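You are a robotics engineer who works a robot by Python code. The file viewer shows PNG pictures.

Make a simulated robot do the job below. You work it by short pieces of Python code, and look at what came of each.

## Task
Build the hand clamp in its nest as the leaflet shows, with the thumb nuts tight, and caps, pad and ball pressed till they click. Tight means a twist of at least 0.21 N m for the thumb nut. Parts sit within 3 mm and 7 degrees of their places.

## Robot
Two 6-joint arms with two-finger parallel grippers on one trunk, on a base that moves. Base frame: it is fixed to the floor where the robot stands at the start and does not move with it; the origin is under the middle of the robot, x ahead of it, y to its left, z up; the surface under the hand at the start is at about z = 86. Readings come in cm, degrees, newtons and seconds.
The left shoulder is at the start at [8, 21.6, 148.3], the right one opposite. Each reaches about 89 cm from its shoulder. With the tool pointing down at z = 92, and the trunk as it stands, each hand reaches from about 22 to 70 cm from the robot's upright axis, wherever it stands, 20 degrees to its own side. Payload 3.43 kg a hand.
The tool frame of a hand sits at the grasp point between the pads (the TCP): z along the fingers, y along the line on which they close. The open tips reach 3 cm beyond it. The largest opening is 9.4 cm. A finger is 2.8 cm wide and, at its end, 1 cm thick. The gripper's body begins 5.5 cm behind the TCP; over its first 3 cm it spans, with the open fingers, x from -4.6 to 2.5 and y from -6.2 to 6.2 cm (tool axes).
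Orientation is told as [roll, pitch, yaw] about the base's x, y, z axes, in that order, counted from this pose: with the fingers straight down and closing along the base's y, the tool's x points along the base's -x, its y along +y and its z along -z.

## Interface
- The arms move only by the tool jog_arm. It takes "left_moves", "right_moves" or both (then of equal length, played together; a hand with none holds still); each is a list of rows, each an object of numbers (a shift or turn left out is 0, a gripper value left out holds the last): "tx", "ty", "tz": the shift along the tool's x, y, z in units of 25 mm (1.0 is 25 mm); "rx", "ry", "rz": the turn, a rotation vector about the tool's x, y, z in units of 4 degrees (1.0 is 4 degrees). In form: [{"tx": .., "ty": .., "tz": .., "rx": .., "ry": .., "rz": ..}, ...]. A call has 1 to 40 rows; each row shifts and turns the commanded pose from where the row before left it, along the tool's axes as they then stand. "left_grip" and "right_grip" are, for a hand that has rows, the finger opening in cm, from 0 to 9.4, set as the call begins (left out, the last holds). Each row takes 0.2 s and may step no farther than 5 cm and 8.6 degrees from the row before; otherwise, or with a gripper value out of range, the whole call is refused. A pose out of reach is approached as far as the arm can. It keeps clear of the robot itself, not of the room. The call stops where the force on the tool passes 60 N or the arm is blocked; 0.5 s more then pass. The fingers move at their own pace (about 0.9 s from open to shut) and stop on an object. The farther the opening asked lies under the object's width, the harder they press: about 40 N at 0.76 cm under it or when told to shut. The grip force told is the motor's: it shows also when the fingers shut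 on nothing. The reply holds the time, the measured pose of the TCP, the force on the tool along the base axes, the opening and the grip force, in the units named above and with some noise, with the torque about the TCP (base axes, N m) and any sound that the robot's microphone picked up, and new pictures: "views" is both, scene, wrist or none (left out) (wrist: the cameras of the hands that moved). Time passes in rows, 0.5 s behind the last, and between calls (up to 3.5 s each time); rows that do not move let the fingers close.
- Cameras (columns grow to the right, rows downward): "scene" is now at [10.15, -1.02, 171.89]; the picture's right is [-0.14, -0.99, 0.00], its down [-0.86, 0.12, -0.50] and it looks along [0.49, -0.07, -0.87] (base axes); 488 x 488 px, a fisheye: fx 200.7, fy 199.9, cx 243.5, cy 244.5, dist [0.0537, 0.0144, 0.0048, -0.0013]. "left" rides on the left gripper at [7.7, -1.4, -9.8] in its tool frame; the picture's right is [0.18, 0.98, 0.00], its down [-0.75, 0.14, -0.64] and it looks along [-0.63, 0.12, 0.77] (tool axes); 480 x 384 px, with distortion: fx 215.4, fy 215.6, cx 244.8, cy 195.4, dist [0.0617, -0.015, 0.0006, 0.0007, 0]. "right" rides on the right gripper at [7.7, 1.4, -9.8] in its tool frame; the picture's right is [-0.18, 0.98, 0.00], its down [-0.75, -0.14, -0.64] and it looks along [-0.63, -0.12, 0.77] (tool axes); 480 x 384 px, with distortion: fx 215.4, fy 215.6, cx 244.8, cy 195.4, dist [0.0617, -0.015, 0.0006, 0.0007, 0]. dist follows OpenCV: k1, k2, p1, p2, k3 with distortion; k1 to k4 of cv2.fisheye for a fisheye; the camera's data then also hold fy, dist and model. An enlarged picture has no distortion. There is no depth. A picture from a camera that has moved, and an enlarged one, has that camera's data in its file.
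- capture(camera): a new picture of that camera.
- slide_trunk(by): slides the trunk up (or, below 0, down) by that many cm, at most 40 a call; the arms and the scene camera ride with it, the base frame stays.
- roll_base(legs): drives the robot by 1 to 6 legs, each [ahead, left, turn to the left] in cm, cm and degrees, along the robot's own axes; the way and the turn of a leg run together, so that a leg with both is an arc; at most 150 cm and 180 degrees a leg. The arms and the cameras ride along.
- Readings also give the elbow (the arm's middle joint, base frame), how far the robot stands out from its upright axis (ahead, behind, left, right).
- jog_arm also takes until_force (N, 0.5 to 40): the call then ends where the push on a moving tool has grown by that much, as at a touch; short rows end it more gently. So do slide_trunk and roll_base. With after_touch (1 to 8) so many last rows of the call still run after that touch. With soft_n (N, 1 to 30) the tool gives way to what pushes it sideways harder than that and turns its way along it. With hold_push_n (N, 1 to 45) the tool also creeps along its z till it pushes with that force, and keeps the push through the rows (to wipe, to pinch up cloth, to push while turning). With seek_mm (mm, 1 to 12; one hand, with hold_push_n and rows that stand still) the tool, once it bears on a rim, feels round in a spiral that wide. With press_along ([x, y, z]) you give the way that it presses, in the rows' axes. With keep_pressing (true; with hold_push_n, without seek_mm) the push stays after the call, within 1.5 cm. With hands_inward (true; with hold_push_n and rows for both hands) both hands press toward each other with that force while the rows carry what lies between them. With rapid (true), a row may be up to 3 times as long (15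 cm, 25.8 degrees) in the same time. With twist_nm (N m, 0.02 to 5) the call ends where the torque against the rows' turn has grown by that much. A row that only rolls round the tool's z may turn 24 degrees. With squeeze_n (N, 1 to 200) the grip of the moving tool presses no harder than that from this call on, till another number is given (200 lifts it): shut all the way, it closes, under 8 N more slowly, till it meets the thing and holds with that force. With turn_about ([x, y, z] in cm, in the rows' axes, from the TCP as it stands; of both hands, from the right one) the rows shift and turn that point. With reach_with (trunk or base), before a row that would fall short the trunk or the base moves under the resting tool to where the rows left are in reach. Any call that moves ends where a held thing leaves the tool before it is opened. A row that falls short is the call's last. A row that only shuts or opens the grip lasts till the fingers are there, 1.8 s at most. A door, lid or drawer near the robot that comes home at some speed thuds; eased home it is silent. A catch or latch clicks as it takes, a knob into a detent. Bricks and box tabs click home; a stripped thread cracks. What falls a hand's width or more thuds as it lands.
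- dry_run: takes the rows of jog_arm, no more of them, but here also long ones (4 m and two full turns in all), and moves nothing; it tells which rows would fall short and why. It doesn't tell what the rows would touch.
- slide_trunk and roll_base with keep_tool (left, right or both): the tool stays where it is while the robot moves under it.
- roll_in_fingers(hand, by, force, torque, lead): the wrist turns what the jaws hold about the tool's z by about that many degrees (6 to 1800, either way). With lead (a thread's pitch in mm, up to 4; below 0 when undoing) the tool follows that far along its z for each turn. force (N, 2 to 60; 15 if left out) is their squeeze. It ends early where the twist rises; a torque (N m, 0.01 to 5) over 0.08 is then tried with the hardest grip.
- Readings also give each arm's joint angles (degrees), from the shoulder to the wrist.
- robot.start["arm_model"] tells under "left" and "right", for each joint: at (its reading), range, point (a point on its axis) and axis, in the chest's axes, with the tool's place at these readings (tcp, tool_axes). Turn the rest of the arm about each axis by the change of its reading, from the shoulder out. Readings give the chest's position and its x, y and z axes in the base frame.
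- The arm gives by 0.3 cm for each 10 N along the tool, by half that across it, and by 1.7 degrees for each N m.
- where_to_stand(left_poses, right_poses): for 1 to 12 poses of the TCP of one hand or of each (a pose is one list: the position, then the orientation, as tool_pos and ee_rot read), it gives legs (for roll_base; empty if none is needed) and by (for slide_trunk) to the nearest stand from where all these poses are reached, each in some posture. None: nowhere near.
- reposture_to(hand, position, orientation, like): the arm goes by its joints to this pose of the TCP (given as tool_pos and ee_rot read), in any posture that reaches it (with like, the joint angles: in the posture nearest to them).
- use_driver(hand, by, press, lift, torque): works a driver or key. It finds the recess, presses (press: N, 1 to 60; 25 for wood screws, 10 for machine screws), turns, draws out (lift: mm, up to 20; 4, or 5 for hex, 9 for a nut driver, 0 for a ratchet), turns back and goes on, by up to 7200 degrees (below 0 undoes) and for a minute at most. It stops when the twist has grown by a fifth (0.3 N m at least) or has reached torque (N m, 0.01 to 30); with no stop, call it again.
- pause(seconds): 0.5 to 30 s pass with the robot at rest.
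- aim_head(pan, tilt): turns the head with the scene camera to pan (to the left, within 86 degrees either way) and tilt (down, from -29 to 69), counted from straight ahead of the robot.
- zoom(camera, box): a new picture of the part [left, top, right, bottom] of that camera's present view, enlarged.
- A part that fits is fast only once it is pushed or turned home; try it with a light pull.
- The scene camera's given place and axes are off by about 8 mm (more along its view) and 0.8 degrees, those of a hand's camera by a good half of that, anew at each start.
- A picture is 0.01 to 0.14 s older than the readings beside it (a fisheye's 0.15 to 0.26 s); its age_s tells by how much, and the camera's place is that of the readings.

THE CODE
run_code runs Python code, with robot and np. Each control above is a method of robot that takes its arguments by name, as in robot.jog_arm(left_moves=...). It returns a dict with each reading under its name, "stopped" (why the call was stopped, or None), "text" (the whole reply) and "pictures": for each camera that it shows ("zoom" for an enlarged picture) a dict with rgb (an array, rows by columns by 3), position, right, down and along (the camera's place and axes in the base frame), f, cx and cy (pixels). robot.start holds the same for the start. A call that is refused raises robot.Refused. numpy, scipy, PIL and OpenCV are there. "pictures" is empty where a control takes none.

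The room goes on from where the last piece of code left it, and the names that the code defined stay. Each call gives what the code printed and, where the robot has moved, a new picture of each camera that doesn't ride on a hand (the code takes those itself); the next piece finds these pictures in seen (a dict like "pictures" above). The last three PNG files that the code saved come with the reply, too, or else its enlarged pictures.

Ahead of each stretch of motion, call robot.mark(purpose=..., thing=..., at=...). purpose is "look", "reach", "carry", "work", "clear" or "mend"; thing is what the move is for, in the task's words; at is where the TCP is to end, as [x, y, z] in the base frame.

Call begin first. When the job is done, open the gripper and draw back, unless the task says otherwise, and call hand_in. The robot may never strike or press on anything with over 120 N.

Request:
begin()

```text
The code runs in /workdir/runs/start0.
time_s: 0.0
left_tool_pos: [62.82, 11.1, 111.45]
left_ee_rot: [0.1, 0.1, 0.0]
left_contact_force: [-0.4, 0.1, -0.4]
left_torque: [-0.03, 0.01, -0.01]
left_width: 9.38
left_gripper_force: 0.1
left_joint angles: [-10.9, 38.3, 0.0, 76.2, 0.0, -114.5, 10.9]
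left_elbow: [32.75, 16.61, 122.35]
right_tool_pos: [50.76, -39.96, 99.93]
right_ee_rot: [0.0, 0.0, 0.0]
right_contact_force: [1.1, 0.4, 0.1]
right_torque: [0.01, 0.03, -0.01]
right_width: 9.4
right_gripper_force: 0.0
right_joint angles: [23.3, 18.5, 0.0, 87.9, 0.0, -106.4, -23.3]
right_elbow: [22.0, -27.37, 115.19]
trunk travel left (down, up): [-81.4, 2.6]
robot x, y, heading: [-0.12, -0.05, -0.1]
stands out: [67.5, 33.2, 30.4, 46.2]
chest position: [0.16, -0.06, 148.19]
chest axes: [[1.0, 0.0, -0.0003], [0.0, 1.0, 0.0001], [0.0003, -0.0001, 1.0]]
head pan, tilt: [-8.1, 60.1]
at 0 s; pictures: scene
```

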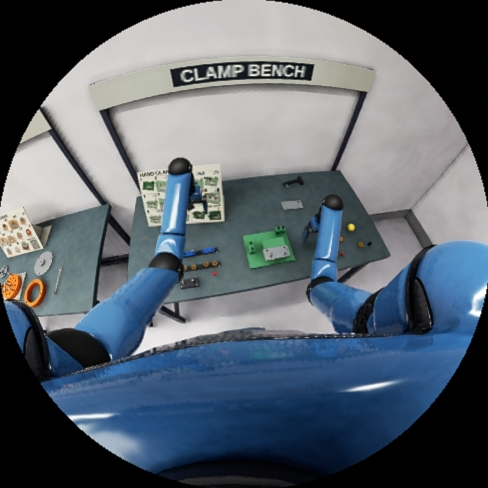

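```python
from PIL import Image
def save(p, name, s=1):
    im = Image.fromarray(p['rgb'] if isinstance(p, dict) else p)
    if s!=1: im = im.resize((int(im.width*s), int(im.height*s)), Image.LANCZOS)
    im.save(name)
print(robot.start.keys())
print(robot.start['arm_model'])
r = robot.zoom(camera='scene', box=[130,150,240,240]); print(r['text']); z1=r['pictures']['zoom']; print(z1['rgb'].shape, {k:v for k,v in z1.items() if k!='rgb'})
save(z1,'a.png')
r = robot.zoom(camera='scene', box=[230,200,310,280]); z2=r['pictures']['zoom'];save(z2,'b.png')
r = robot.capture(camera='left'); z3=r['pictures']['left'];save(z3,'c.png',2)
print({k:v for k,v in z3.items() if k!='rgb'})
```

```text
dict_keys(['stopped', 'text', 'time_s', 'left_tool_pos', 'left_ee_rot', 'left_contact_force', 'left_torque', 'left_width', 'left_gripper_force', 'left_joint angles', 'left_elbow', 'right_tool_pos', 'right_ee_rot', 'right_contact_force', 'right_torque', 'right_width', 'right_gripper_force', 'right_joint angles', 'right_elbow', 'trunk travel left (down, up)', 'robot x, y, heading', 'stands out', 'chest position', 'chest axes', 'head pan, tilt', 'pictures', 'arm_model'])
{'left': {'at': [-10.91, 38.32, 0.0, 76.21, -0.01, -114.53, 10.89], 'range': [[-107.0, 107.0], [-66.0, 124.0], [0.0, 0.0], [2.0, 147.0], [-164.0, 164.0], [-115.0, 115.0], [-172.0, 172.0]], 'point': [[7.96, 21.57, 10.21], [7.96, 21.57, 0.02], [14.58, 20.3, -8.51], [32.89, 16.77, -26.11], [43.47, 14.73, -25.25], [62.76, 11.01, -16.28], [62.76, 11.01, -23.28]], 'axis': [[-0.0003, 0.0001, 1.0], [-0.1893, -0.9819, 0.0], [0.0, 0.0, 0.0], [-0.1893, -0.9819, 0.0], [-0.8932, 0.1722, -0.4154], [-0.1892, -0.9819, -0.0002], [-0.0004, -0.0001, 1.0]], 'slides': [False, False, False, False, False, False, False], 'tcp': [62.77, 11.01, -36.78],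 'tool_axes': [[-1.0, 0.0003, -0.0004], [0.0003, 1.0, 0.0001], [0.0004, 0.0001, -1.0]]}, 'right': {'at': [23.29, 18.54, 0.0, 87.88, 0.0, -106.42, -23.29], 'range': [[-107.0, 107.0], [-66.0, 124.0], [0.0, 0.0], [2.0, 147.0], [-164.0, 164.0], [-115.0, 115.0], [-172.0, 172.0]], 'point': [[7.96, -21.55, 10.21], [7.96, -21.55, 0.02], [11.14, -22.92, -10.28], [21.78, -27.5, -33.16], [31.69, -31.77, -33.83], [50.71, -39.95, -27.72], [50.72, -39.96, -34.72]], 'axis': [[0.0003, -0.0001, -1.0], [-0.3954, -0.9185, -0.0001], [0.0, 0.0, 0.0], [-0.3954, -0.9185, -0.0001], [0.881, -0.3792, 0.2829], [-0.3954, -0.9185, 0.0], [0.0002, -0.0001, -1.0]], 'slides': [False, False, False, False, False, False, False], 'tcp': [50.72, -39.96, -48.22], 'tool_axes': [[-1.0, 0.0001, -0.0002], [0.0001, 1.0, -0.0001], [0.0002, -0.0001, -1.0]]}}
3.76 times; it has an f, cx and cy of its own
(488, 488, 3) {'position': array([ 10.15,  -1.02, 171.89]), 'right': array([-0.1402, -0.9901,  0.    ]), 'down': array([-0.8583,  0.1215, -0.4986]), 'along': array([ 0.4936, -0.0699, -0.8669]), 'f': 753.7, 'cx': 501.2, 'cy': 461.8, 'age_s': 0.167}
{'position': array([ 55.19,   9.57, 121.32]), 'right': array([-1.836e-01,  9.830e-01,  2.000e-04]), 'down': array([0.7535, 0.1407, 0.6423]), 'along': array([ 0.6313,  0.1181, -0.7665]), 'f': 215.4, 'cx': 244.8, 'cy': 195.4, 'fy': 215.6, 'dist': array([ 0.0617, -0.015 ,  0.0006,  0.0007,  0.    ]), 'model': 'radial', 'age_s': 0.022}
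at 0 s; pictures: a.png, b.png, c.png
```

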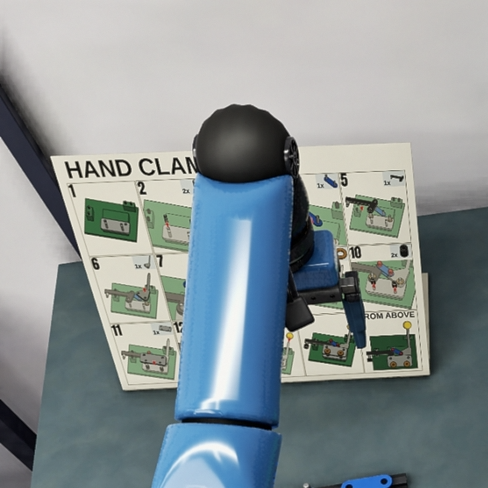

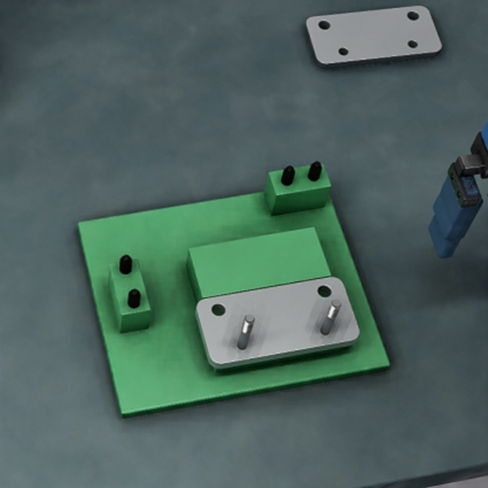

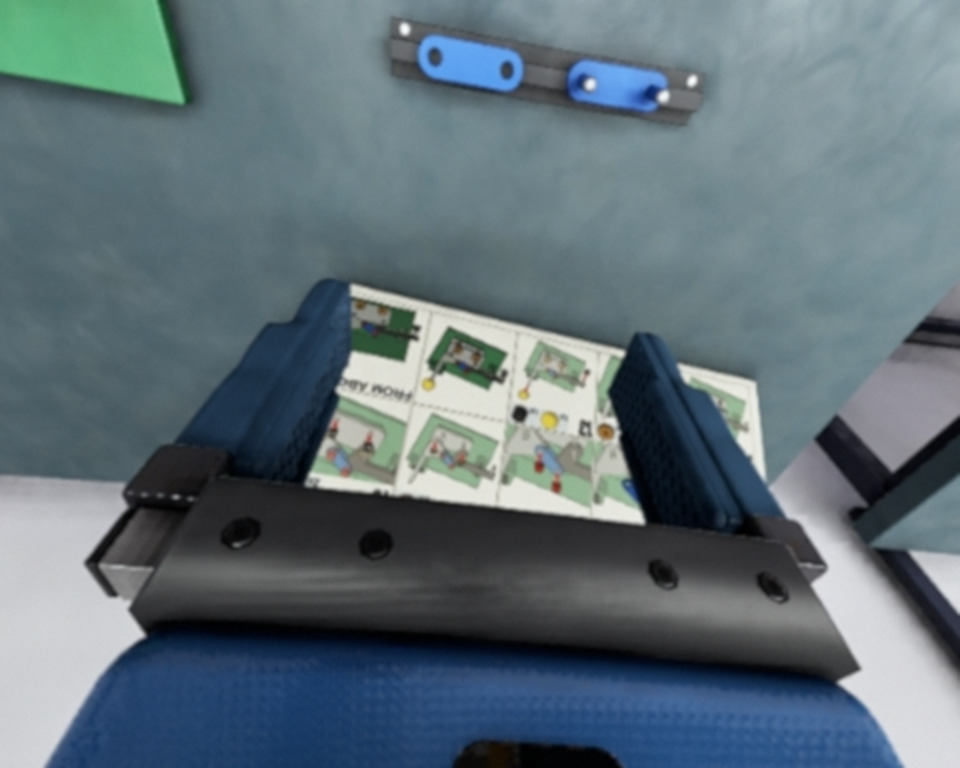

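```python
def zm(cam, box, name=None, s=1):
    r = robot.zoom(camera=cam, box=box); z=r['pictures']['zoom']
    if name: save(z,name,s)
    return z
zA=zm('scene',[165,230,235,300],'a.png',2)
zB=zm('scene',[315,205,385,275],'b.png',2)
zC=zm('scene',[260,160,330,230],'c.png',2)
```

```text
at 0 s; pictures: a.png, b.png, c.png
```

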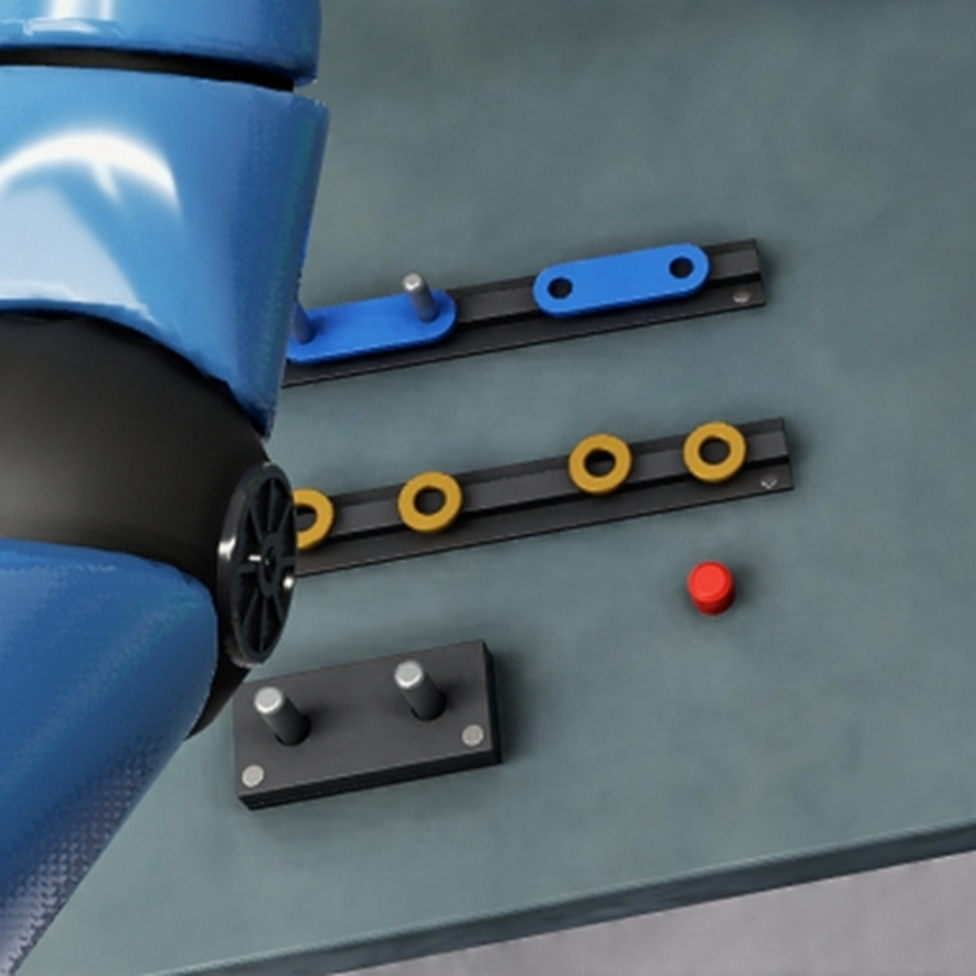

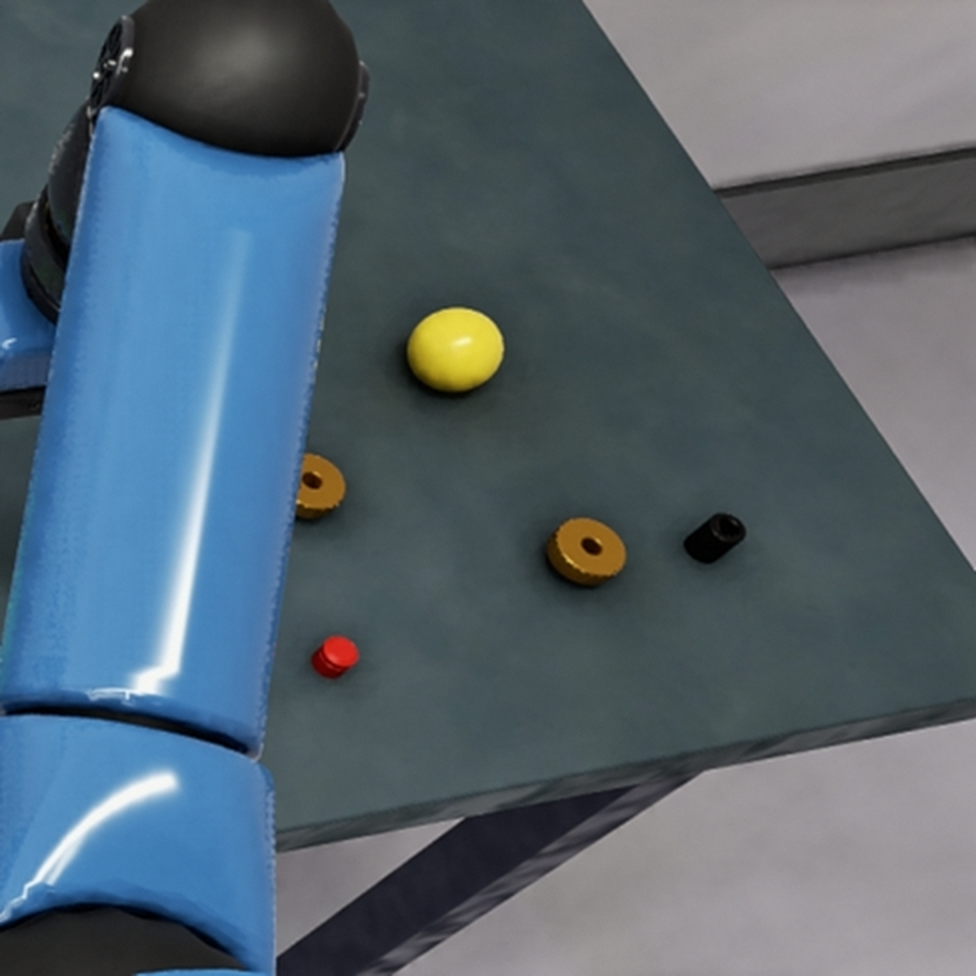

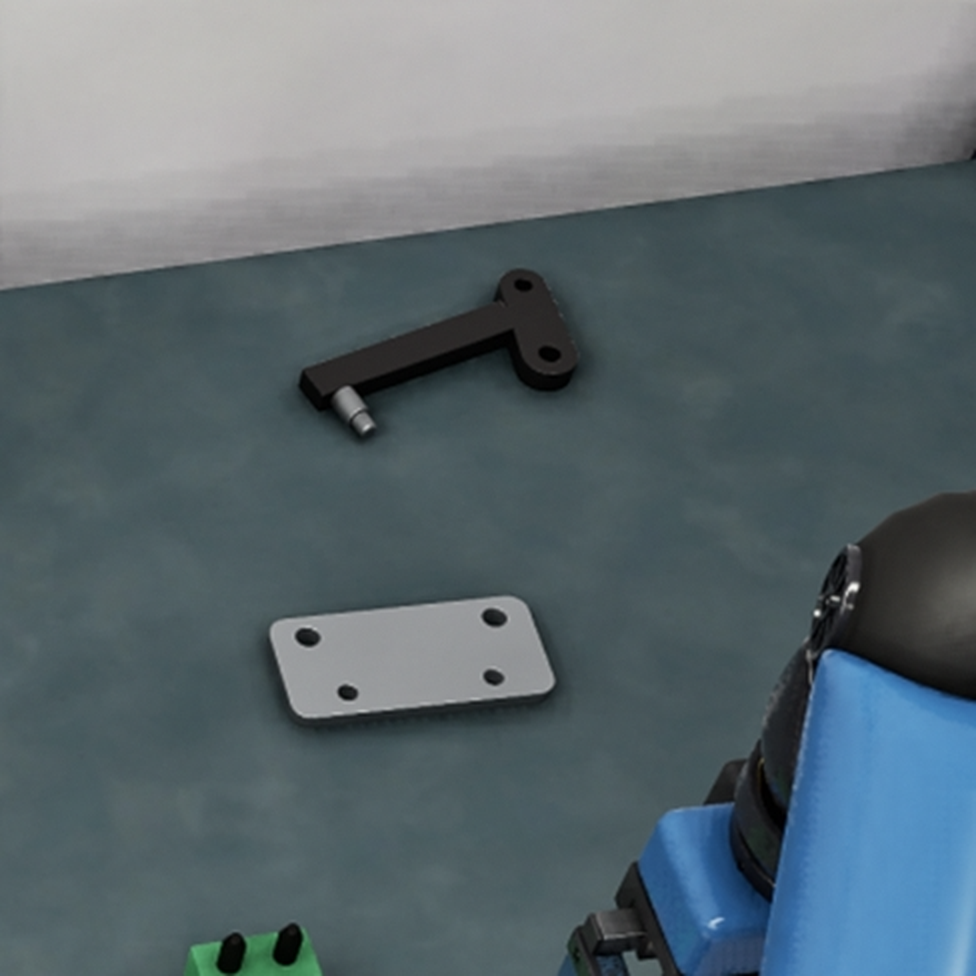

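```python
r = robot.capture(camera='right'); zr=r['pictures']['right'];save(zr,'a.png',2)
print({k:v for k,v in zr.items() if k!='rgb'})
zB=zm('scene',[120,190,250,320],'b.png',2)
zC=zm('scene',[230,160,400,330],'c.png',2)
```

```text
{'position': array([ 43.02, -38.44, 109.9 ]), 'right': array([ 1.854e-01,  9.827e-01, -6.000e-04]), 'down': array([ 0.7545, -0.1419,  0.6409]), 'along': array([ 0.6297, -0.1192, -0.7677]), 'f': 215.4, 'cx': 244.8, 'cy': 195.4, 'fy': 215.6, 'dist': array([ 0.0617, -0.015 ,  0.0006,  0.0007,  0.    ]), 'model': 'radial', 'age_s': 0.029}
at 0 s; pictures: a.png, b.png, c.png
```

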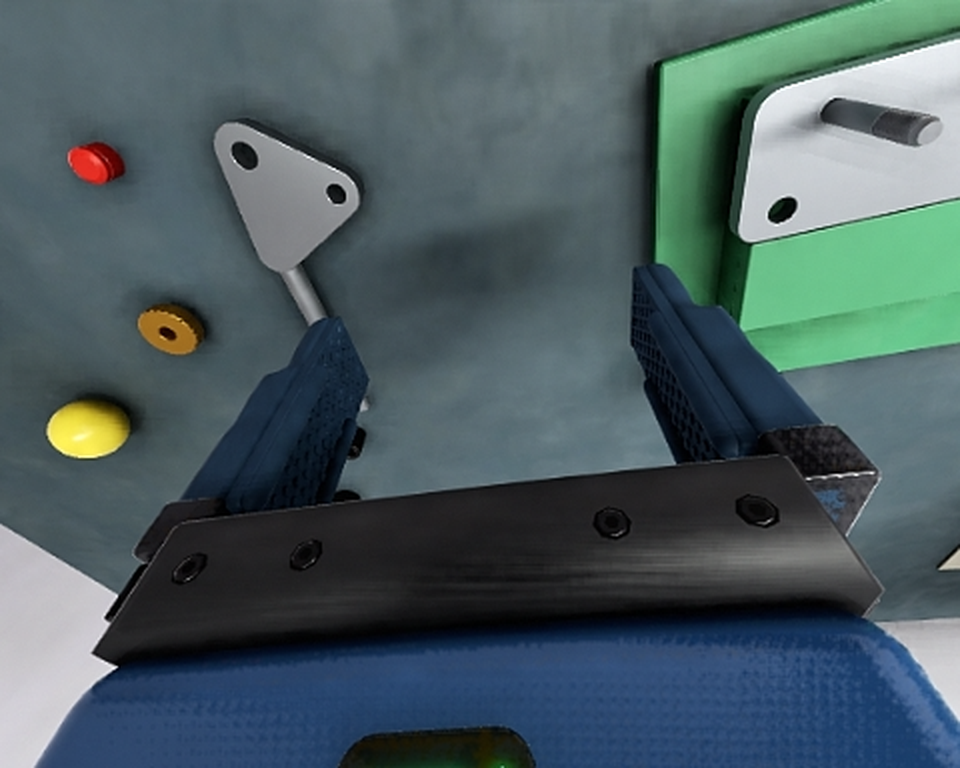

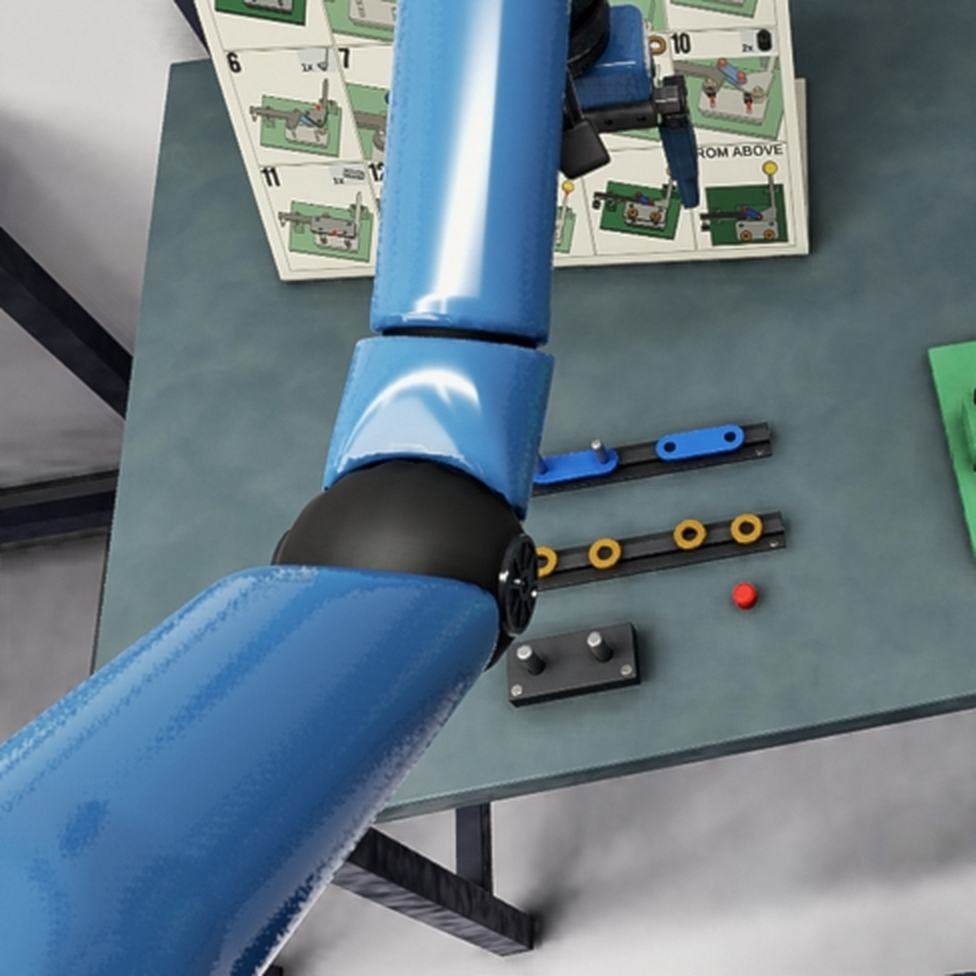

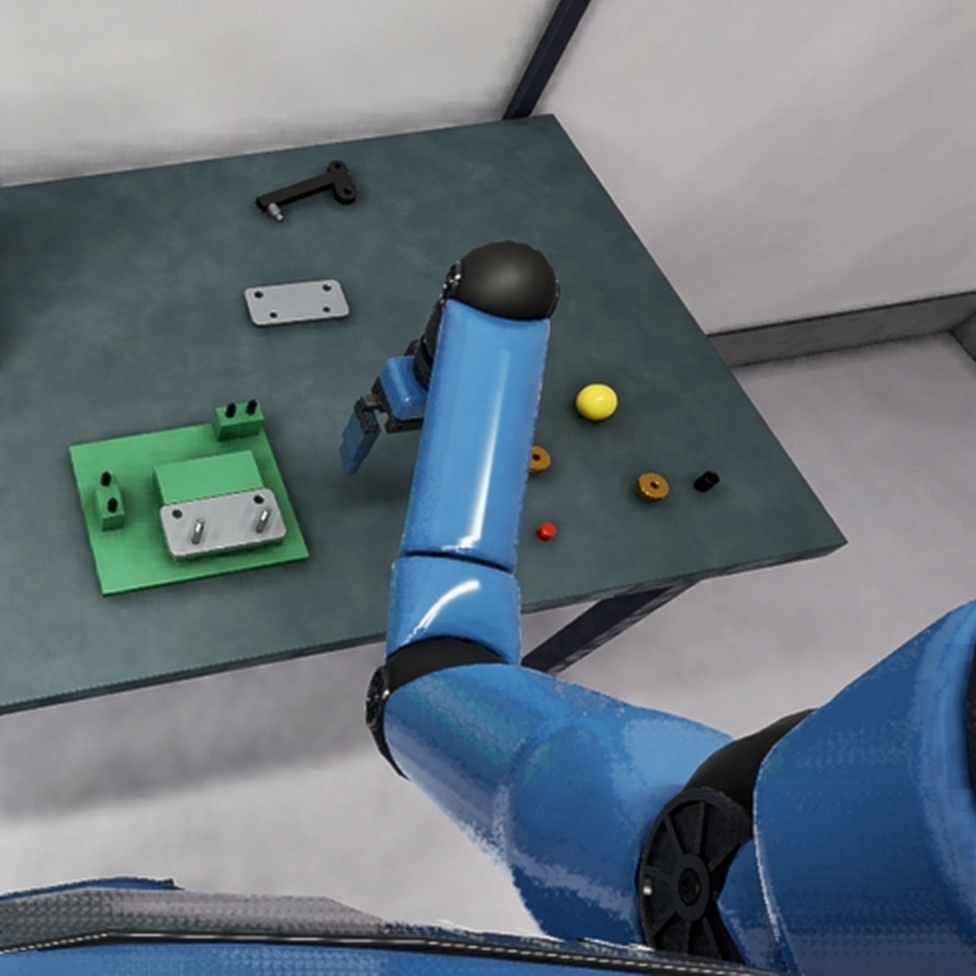

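```python
import cv2
from scipy.spatial.transform import Rotation as Rot
R0 = np.diag([-1.,1.,-1.])
def rpy2R(rpy): return Rot.from_euler('xyz', rpy, degrees=True).as_matrix() @ R0
def R2rpy(R): return Rot.from_matrix(R @ R0.T).as_euler('xyz', degrees=True)
def ray(p, u, v):
    fx=p['f']; fy=p.get('fy',fx)
    x=(u-p['cx'])/fx; y=(v-p['cy'])/fy
    if 'dist' in p:
        K=np.array([[fx,0,p['cx']],[0,fy,p['cy']],[0,0,1.]])
        pt=np.array([[[u,v]]],float)
        if p.get('model')=='radial':
            x,y=cv2.undistortPointsIter(pt,K,np.array(p['dist'],float),None,None,(3,100,1e-9))[0,0]
        else:
            x,y=cv2.fisheye.undistortPoints(pt,K,np.array(p['dist'],float))[0,0]
    d=np.array(p['right'])*x+np.array(p['down'])*y+np.array(p['along'])
    return np.array(p['position'],float), d/np.linalg.norm(d)
def onz(p,u,v,z):
    o,d=ray(p,u,v); return o+d*(z-o[2])/d[2]
def proj(p,P):
    P=np.atleast_2d(np.array(P,float))-np.array(p['position'])
    c=np.stack([P@np.array(p['right']),P@np.array(p['down']),P@np.array(p['along'])],1)
    fx=p['f']; fy=p.get('fy',fx)
    K=np.array([[fx,0,p['cx']],[0,fy,p['cy']],[0,0,1.]])
    if 'dist' in p:
        if p.get('model')=='radial':
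            return cv2.projectPoints(c,np.zeros(3),np.zeros(3),K,np.array(p['dist'],float))[0][:,0]
        return cv2.fisheye.projectPoints(c[:,None],np.zeros(3),np.zeros(3),K,np.array(p['dist'],float))[0][:,0]
    return np.stack([c[:,0]/c[:,2]*fx+p['cx'],c[:,1]/c[:,2]*fy+p['cy']],1)
def tri(rays):
    A=np.zeros((3,3)); b=np.zeros(3)
    for o,d in rays:
        M=np.eye(3)-np.outer(d,d); A+=M; b+=M@o
    P=np.linalg.solve(A,b)
    return P,[float(np.linalg.norm(np.cross(P-o,d))) for o,d in rays]
np.set_printoptions(precision=2,suppress=True)
for n,(u,v,z) in dict(pin1=(268,700,90),pin2=(410,675,90),w1=(300,518,87),w2=(430,502,87),w3=(600,463,87),w4=(714,451,87),cap=(710,580,87),lnk=(560,288,87),lnk2=(680,267,87)).items():
    print(n,onz(zA,(u+.5)/2-.5,(v+.5)/2-.5,z))
for n,(u,v,z) in dict(h1=(217,310,89),h2=(324,291,89),c1=(79,223,86.5),c2=(122,414,86.5),c3=(389,366,86.5)).items():
    print(n,onz(z2,u,v,z))
for n,(u,v,z) in dict(l1=(122,390,86),l2=(430,375,86)).items():
    print(n,onz(z1,u,v,z))
zm('scene',[136,166,176,206],'a.png',2)
zm('scene',[188,160,228,200],'b.png',2)
zm('scene',[188,188,228,228],'c.png',2)
```

```text
pin1 [41.91 21.53 90.  ]
pin2 [42.12 16.92 90.  ]
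w1 [49.65 21.34 87.  ]
w2 [49.62 16.8  87.  ]
w3 [50.29 10.79 87.  ]
w4 [50.19  6.74 87.  ]
cap [45.31  7.21 87.  ]
lnk [57.57 11.91 87.  ]
lnk2 [57.83  7.47 87.  ]
h1 [ 52.31 -17.99  89.  ]
h2 [ 52.8  -26.92  89.  ]
c1 [63.6  -8.38 86.5 ]
c2 [45.52 -9.26 86.5 ]
c3 [ 46.62 -31.21  86.5 ]
l1 [77.85 42.65 86.  ]
l2 [74.42  0.   86.  ]
at 0 s; pictures: a.png, b.png, c.png
```

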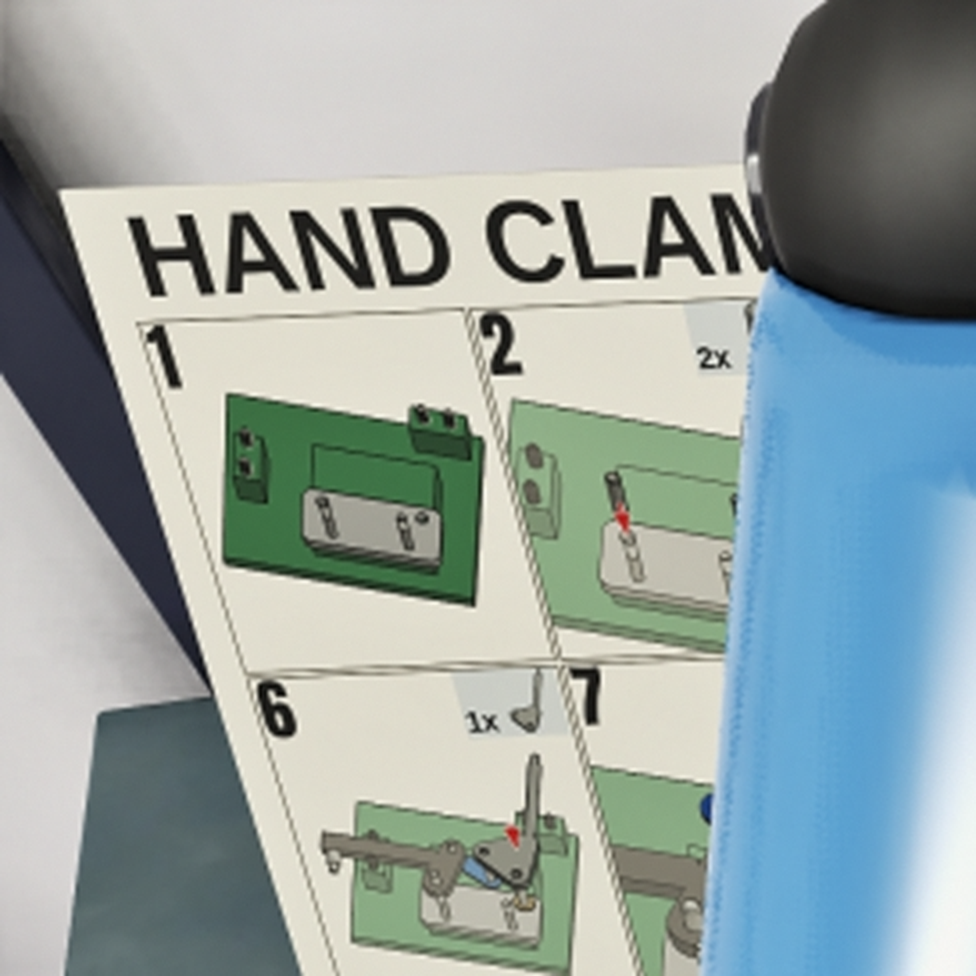

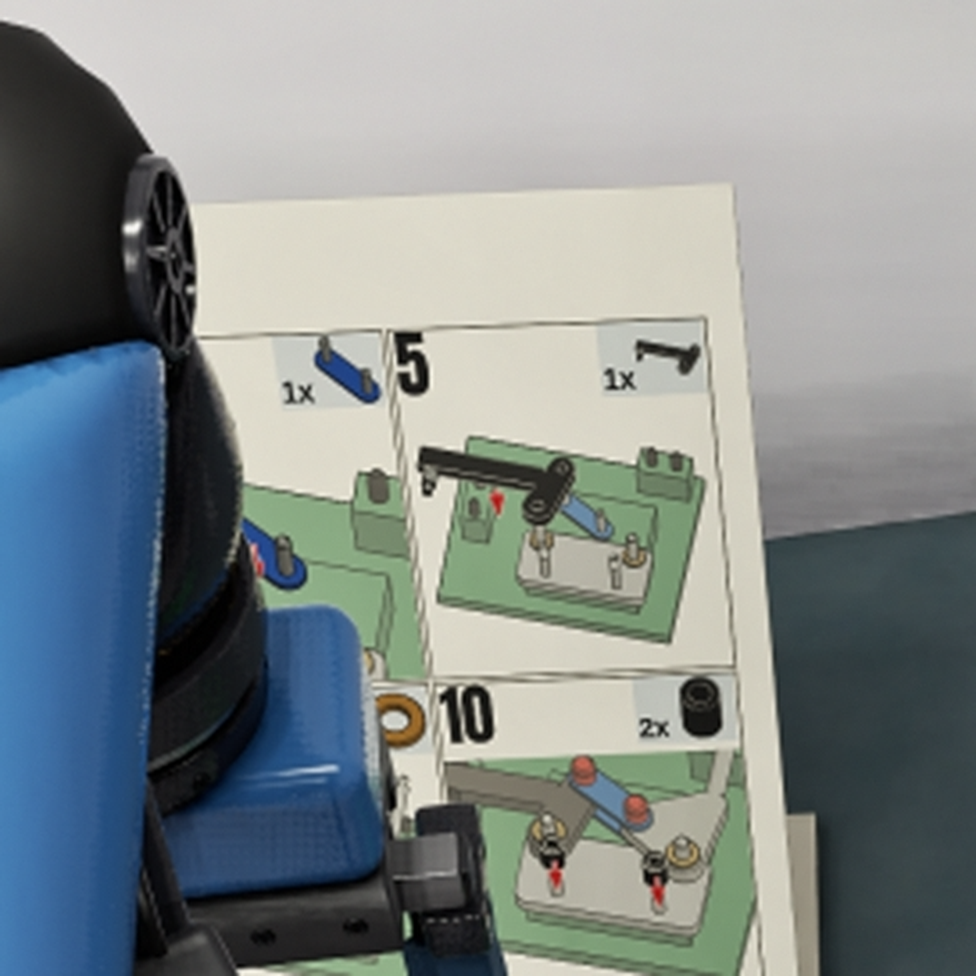

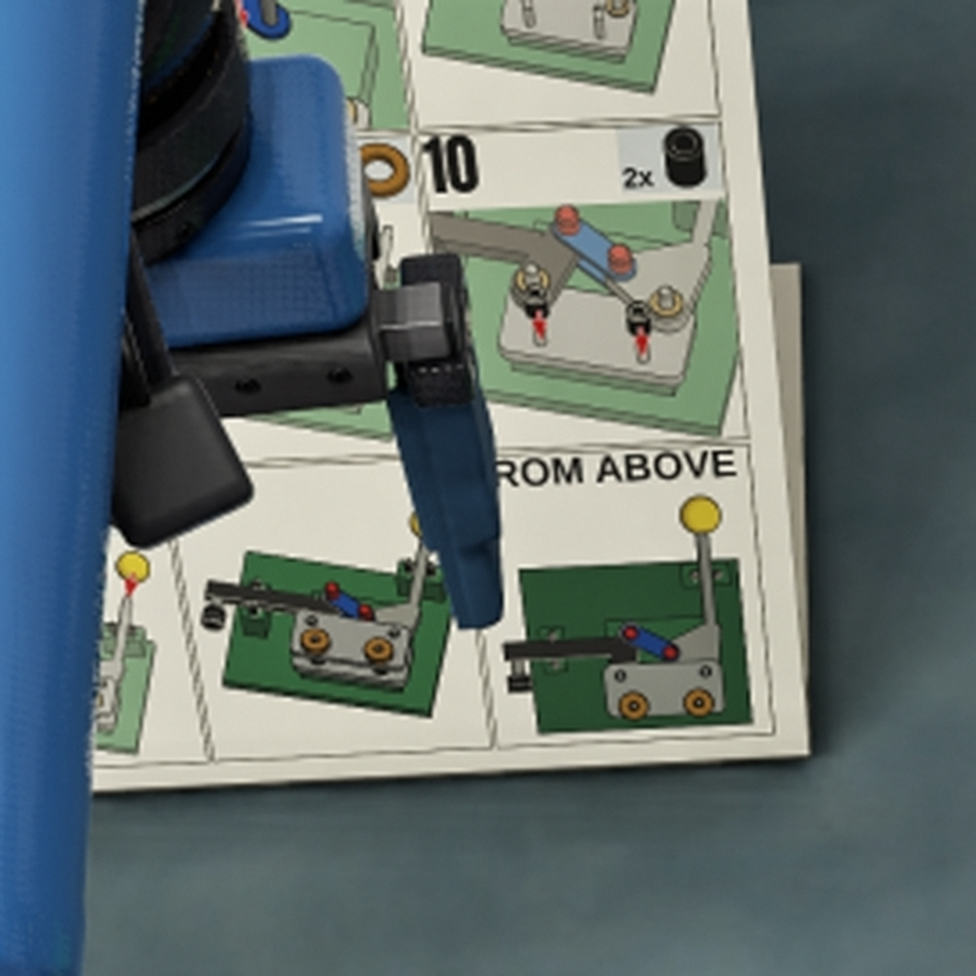

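```python
from scipy.spatial.transform import Slerp
S = dict(robot.start)   # latest readings
LOG=[]
def upd(r):
    global S
    for k,v in r.items():
        if k not in ('pictures',): S[k]=v
    return r
def pose(h): return np.array(S[h+'_tool_pos'],float), rpy2R(S[h+'_ee_rot'])
def yawR(y,p=0,r=0): return rpy2R([r,p,y])
def rows_from(P,Rs):
    rows=[]
    for i in range(1,len(P)):
        t=Rs[i-1].T@(P[i]-P[i-1])/2.5
        w=Rot.from_matrix(Rs[i-1].T@Rs[i]).as_rotvec(degrees=True)/4
        rows.append(dict(tx=float(t[0]),ty=float(t[1]),tz=float(t[2]),rx=float(w[0]),ry=float(w[1]),rz=float(w[2])))
    return rows
def path(p0,R0_,wps,R1=None,v=3.0,w=6.5,blend=3.0,rspan=(0,1),n=None,ease=True):
    """smooth path through waypoints (rounded corners); v cm/row, w deg/row peak"""
    pts=[np.array(p0,float)]+[np.array(q,float) for q in wps]
    dense=[pts[0]]
    for i in range(1,len(pts)):
        if i<len(pts)-1:
            a=pts[i]-pts[i-1]; b=pts[i+1]-pts[i]; la=np.linalg.norm(a); lb=np.linalg.norm(b)
            ba=min(blend,la*0.5); bb=min(blend,lb*0.5)
            A=pts[i]-a/max(la,1e-9)*ba; B=pts[i]+b/max(lb,1e-9)*bb
            for s in np.linspace(0,1,15): dense.append((1-s)**2*A+2*s*(1-s)*pts[i]+s*s*B)
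        else: dense.append(pts[i])
    dense=np.array(dense); L=np.r_[0,np.cumsum(np.linalg.norm(np.diff(dense,axis=0),axis=1))]
    if R1 is None: R1=R0_
    rv=Rot.from_matrix(R1@R0_.T).as_rotvec(degrees=True); ang=np.linalg.norm(rv)
    k=1.35 if ease else 1.0
    if n is None: n=int(max(1,np.ceil(max(L[-1]*k/v, ang*k/w/(rspan[1]-rspan[0])))))
    t=np.linspace(0,1,n+1)
    if ease:
        a=0.26; vm=1/(1-a)
        s=np.where(t<a,vm*t*t/(2*a),np.where(t>1-a,1-vm*(1-t)**2/(2*a),vm*(t-a/2)))
    else: s=t
    P=np.stack([np.interp(s*L[-1],L,dense[:,j]) for j in range(3)],1)
    sr=np.clip((s-rspan[0])/(rspan[1]-rspan[0]),0,1)
    Rs=[Rot.from_rotvec(rv*x,degrees=True).as_matrix()@R0_ for x in sr]
    return P,Rs
def brief(r,hs=('left','right')):
    for h in hs:
        if h+'_tool_pos' in r: print(h,r[h+'_tool_pos'],r[h+'_ee_rot'],'F',r[h+'_contact_force'],'T',r[h+'_torque'],'w',r[h+'_width'],'g',r[h+'_gripper_force'])
    ex=[l for l in r['text'].split('\n') if not any(l.startswith(x) for x in ('left_','right_','chest','stands','head pan','trunk travel','robot x','time_s'))]
    print('t',r.get('time_s'),'stopped:',r['stopped'],ex)
def plan(h,wps,R1=None,**kw):
    p,R=pose(h); P,Rs=path(p,R,wps,R1,**kw); return rows_from(P,Rs)
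rows=plan('left',[[42.0,21.3,100.5]],yawR(0))
d=robot.dry_run(left_moves=rows); print(d['text']); print(d.keys())
for n,(u,v,z) in dict(armh1=(523,285,87.2),armh2=(548,354,87.2),armtip=(310,378,87.2),pl1=(307,636,86.6),pl2=(494,618,86.6),pl3=(347,692,86.6),pl4=(493,677,86.6)).items():
    pass
zC=zm('scene',[260,160,330,230]); zB=zm('scene',[315,205,385,275])
for n,(u,v,z) in dict(armh1=(523,285,87.2),armh2=(548,354,87.2),armtip=(310,378,87.2),pl1=(307,636,86.6),pl2=(494,618,86.6),pl3=(347,692,86.6),pl4=(493,677,86.6)).items():
    print(n,onz(zC,(u+.5)/2-.5,(v+.5)/2-.5,z))
for n,(u,v,z) in dict(ball=(455,349,87.8),nut1=(312,480,87),nut2=(592,546,87),sp=(729,524,88),cap=(340,652,87.3),edge=(280,832,86),edge2=(975,695,86)).items():
    print(n,onz(zB,(u+.5)/2-.5,(v+.5)/2-.5,z))
for n,(u,v,z) in dict(hh1=(244,155,87.2),hh2=(336,193,87.2),rod=(365,408,86.6),b1=(357,440,87),b2=(345,497,87),cap=(89,163,87.3),nut=(167,333,87),ball=(89,428,87.8),hole=(782,209,89)).items():
    print('R',n,onz(zr,(u+.5)/2-.5,(v+.5)/2-.5,z))
```

```text
left hand would fall short: row 3, 4, 5, 7 (row 3: joint 5 at its end (1 is at the shoulder); short by 2.5 cm and 0.0 degrees; another posture of the arm reaches the last pose; with reach_with the robot looks for a place from which the rows are in reach)
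dict_keys(['stopped', 'text', 'left hand would fall short', 'pictures'])
armh1 [102.93 -50.73  87.2 ]
armh2 [ 98.02 -50.54  87.2 ]
armtip [ 98.04 -38.61  87.2 ]
pl1 [ 82.51 -34.71  86.6 ]
pl2 [ 82.36 -43.45  86.6 ]
pl3 [ 79.03 -35.69  86.6 ]
pl4 [ 78.96 -42.43  86.6 ]
ball [ 60.48 -68.46  87.8 ]
nut1 [ 54.8  -59.28  87.  ]
nut2 [ 49.59 -70.62  87.  ]
sp [ 49.35 -76.53  88.  ]
cap [ 45.88 -56.75  87.3 ]
edge [ 38.48 -51.55  86.  ]
edge2 [ 40.39 -84.86  86.  ]
R hh1 [ 45.58 -50.5   87.2 ]
R hh2 [ 47.82 -47.04  87.2 ]
R rod [ 62.   -51.26  86.6 ]
R b1 [ 64.66 -52.82  87.  ]
R b2 [ 71.12 -56.46  87.  ]
R cap [ 44.73 -57.53  87.3 ]
R nut [ 53.64 -60.42  87.  ]
R ball [ 59.25 -69.72  87.8 ]
R hole [ 51.98 -26.6   89.  ]
at 0 s; pictures: scene, 015_zoom.png, 016_zoom.png
```

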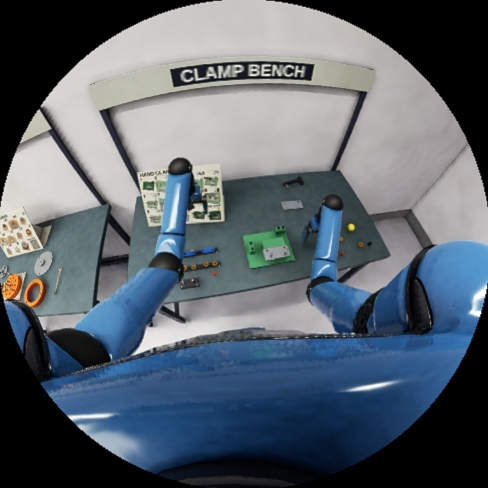

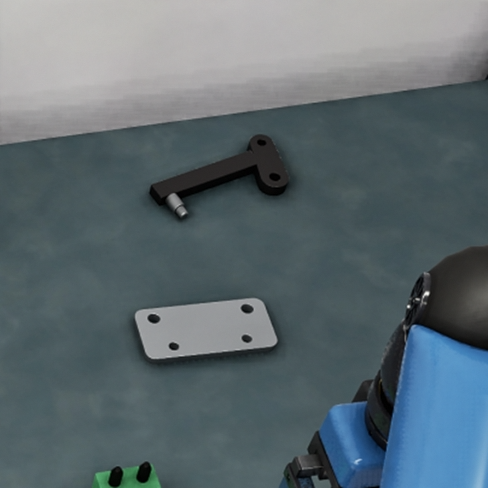

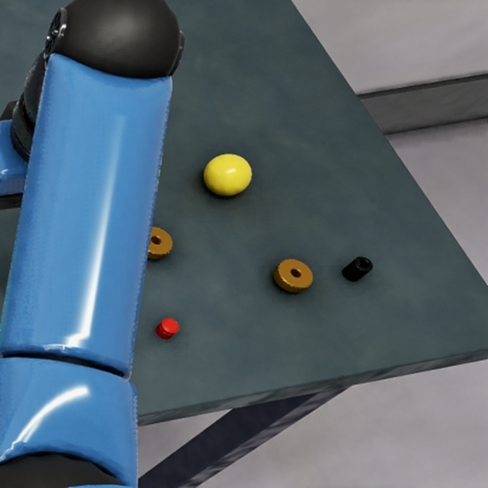

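```python
from scipy.optimize import least_squares
AM=robot.start['arm_model']
def fk(h,q,full=False):
    m=AM[h]; T=np.eye(4); pts=[]
    for i in range(7):
        a=np.array(m['axis'][i],float); p=np.array(m['point'][i],float)
        pts.append(T[:3,:3]@p+T[:3,3])
        if np.linalg.norm(a)<.5: continue
        Ri=Rot.from_rotvec(a/np.linalg.norm(a)*(q[i]-m['at'][i]),degrees=True).as_matrix()
        Ti=np.eye(4); Ti[:3,:3]=Ri; Ti[:3,3]=p-Ri@p; T=T@Ti
    P=T[:3,:3]@np.array(m['tcp'])+T[:3,3]; R=T[:3,:3]@np.array(m['tool_axes']).T
    return (P,R,np.array(pts)) if full else (P,R)
def ik(h,P,R,chest=None,hd=None,q0=None):
    if chest is None: chest=np.array(S['chest position'])
    if hd is None: hd=S['robot x, y, heading'][2]
    Rc=Rot.from_euler('z',hd,degrees=True).as_matrix()
    Pl=Rc.T@(np.array(P,float)-np.array(chest,float)); Rl=Rc.T@R
    if q0 is None: q0=np.array(S[h+'_joint angles'],float)
    idx=[0,1,3,4,5,6]
    def f(x):
        q=np.zeros(7); q[idx]=x; p,r=fk(h,q)
        return np.r_[p-Pl,Rot.from_matrix(r@Rl.T).as_rotvec()*20]
    s=least_squares(f,np.array(q0)[idx]); q=np.zeros(7); q[idx]=s.x
    rg=np.array(AM[h]['range']); mg=min(min(q[i]-rg[i,0],rg[i,1]-q[i]) for i in idx)
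    return q.round(1),round(float(np.linalg.norm(s.fun)),2),round(float(mg),1)
for z in (111,105,102,100,97,93): print(z,ik('left',[42,21.3,z],yawR(0)))
rows=plan('left',[[59,13,104.5],[42.0,21.3,99.5]],yawR(0),blend=8)
d=robot.dry_run(left_moves=rows); print(d['text'])
print(robot.where_to_stand(right_poses=[[98,-45,90,0,0,0]])['text'])
print(robot.where_to_stand(right_poses=[[98,-45,90,0,0,0],[56,-12,93,0,0,0]])['text'])
print(robot.where_to_stand(left_poses=[[42,21,93,0,0,0],[53,-27,94,0,0,0],[53,-27,100,0,0,0]])['text'])
```

```text
111 (array([  -0.2,    6.8,    0. ,  125.9,   -0. , -132.7,    0.3]), 0.0, -17.7)
105 (array([  -0.2,    1.7,    0. ,  119.7,   -0. , -121.4,    0.3]), 0.0, -6.4)
102 (array([  -0.2,   -0.1,    0. ,  116. ,   -0. , -115.9,    0.3]), 0.0, -0.9)
100 (array([  -0.2,   -1.1,    0. ,  113.3,   -0. , -112.2,    0.3]), 0.0, 2.8)
97 (array([  -0.2,   -2.1,    0. ,  108.9,   -0. , -106.8,    0.3]), 0.0, 8.2)
93 (array([ -0.2,  -2.8,   0. , 102.5,  -0. , -99.6,   0.3]), 0.0, 15.4)
every row is in reach
legs: [[22.5, -22.5, 0.0], [0.0, 0.0, 15.0]]
by: -30.0
legs: None
by: None
legs: [[15.0, -22.5, 0.0]]
by: 0.0
at 0 s; pictures: scene
```

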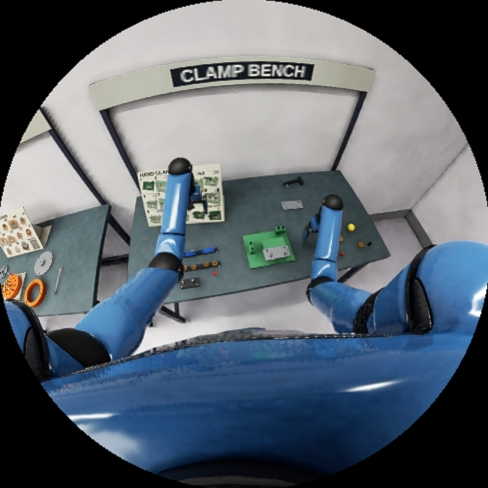

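```python
def jog(h,rows,grip=None,views=None,**kw):
    a={h+'_moves':rows}
    if grip is not None: a[h+'_grip']=grip
    if views: a['views']=views
    r=upd(robot.jog_arm(**a,**kw)); brief(r,(h,)); return r
def go(h,wps,R1=None,grip=None,views=None,jk={},**kw):
    return jog(h,plan(h,wps,R1,**kw),grip,views,**jk)
VIEWS=[]
def hcap(h,tag=None):
    r=robot.capture(camera=h); p=dict(r['pictures'][h]); 
    if h+'_tool_pos' in r: upd(r)
    p['tp'],p['tR']=pose(h); p['h']=h; p['tag']=tag; return p
robot.mark(purpose='reach',thing='first pivot pin',at=[42.0,21.3,92])
r=jog('left',rows,grip=3.0)
pl=hcap('left'); save(pl,'a.png',2)
zL=zm('scene',[135,155,230,235],'b.png',2)
```

```text
left [42.09, 21.24, 99.55] [-0.1, -0.2, 0.0] F [0.0, 0.7, -0.9] T [0.0, 0.0, -0.02] w 2.93 g 0.0
t 3.0 stopped: None ["left joints allow a turn about the tool's z of: [170.0, -170.0]"]
at 3 s; pictures: scene, a.png, b.png
```

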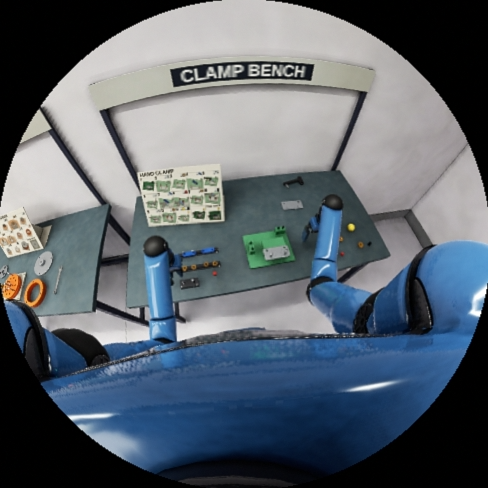

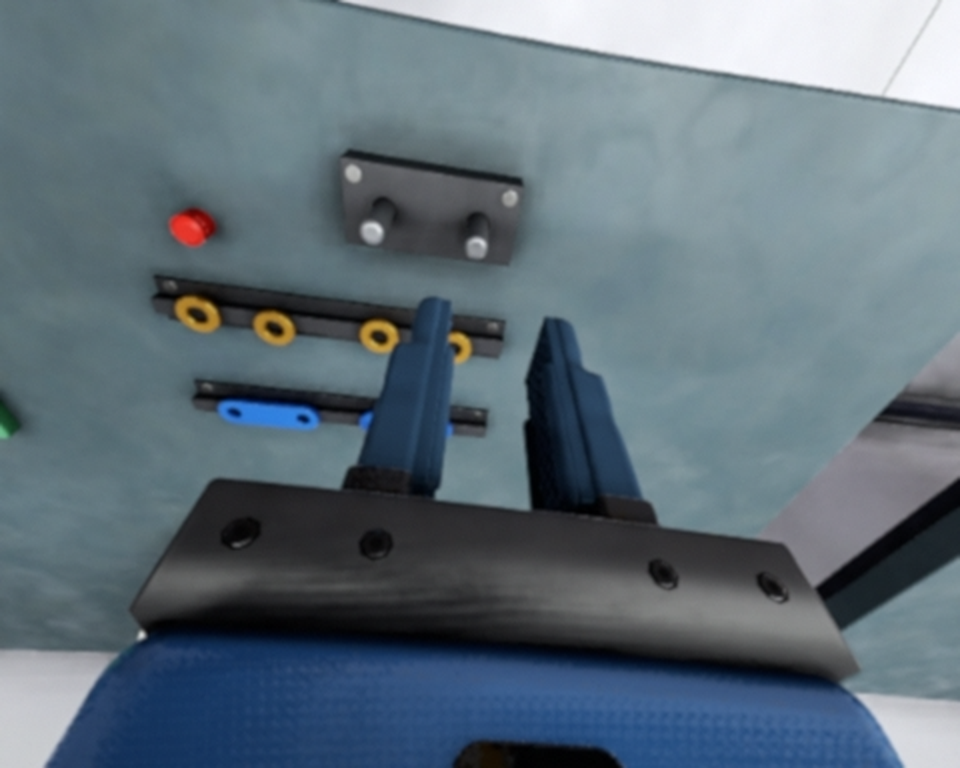

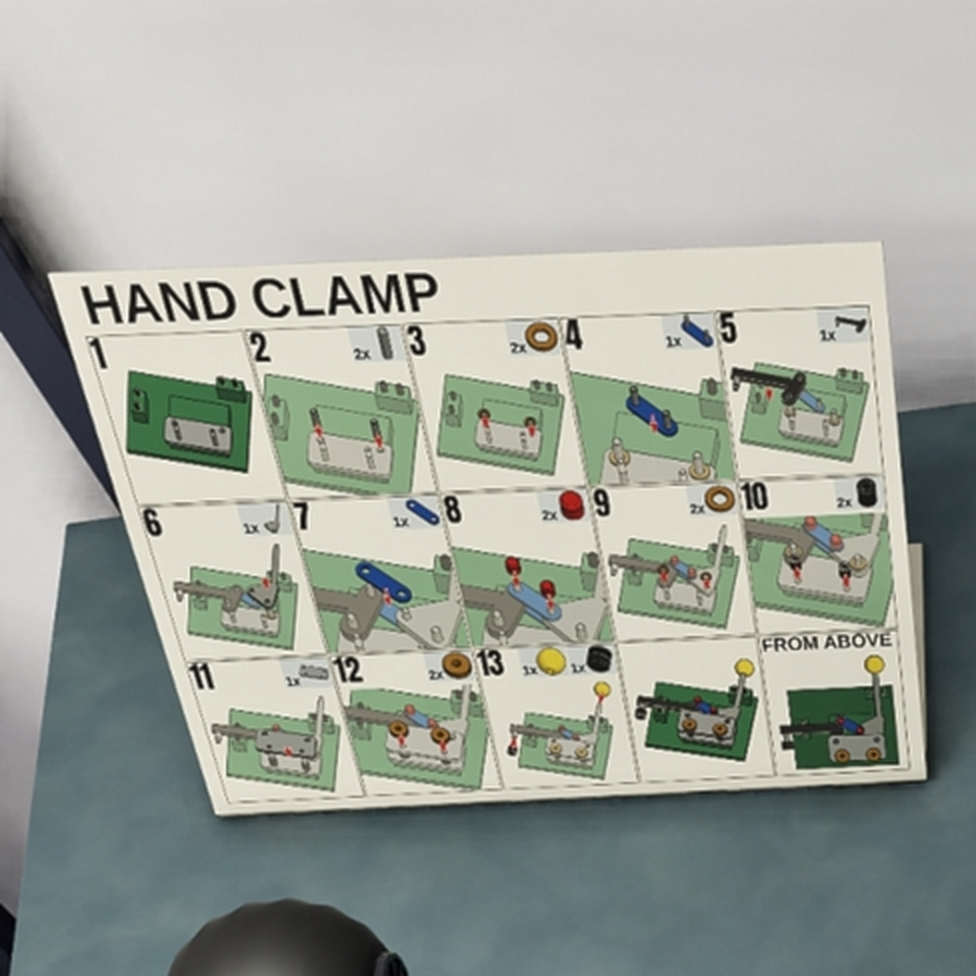

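```python
zm('scene',[150,166,192,208],'a.png',2.2)
zm('scene',[184,164,226,206],'b.png',2.2)
zm('scene',[150,190,192,232],'c.png',2.2)
```

```text
at 3 s; pictures: a.png, b.png, c.png
```

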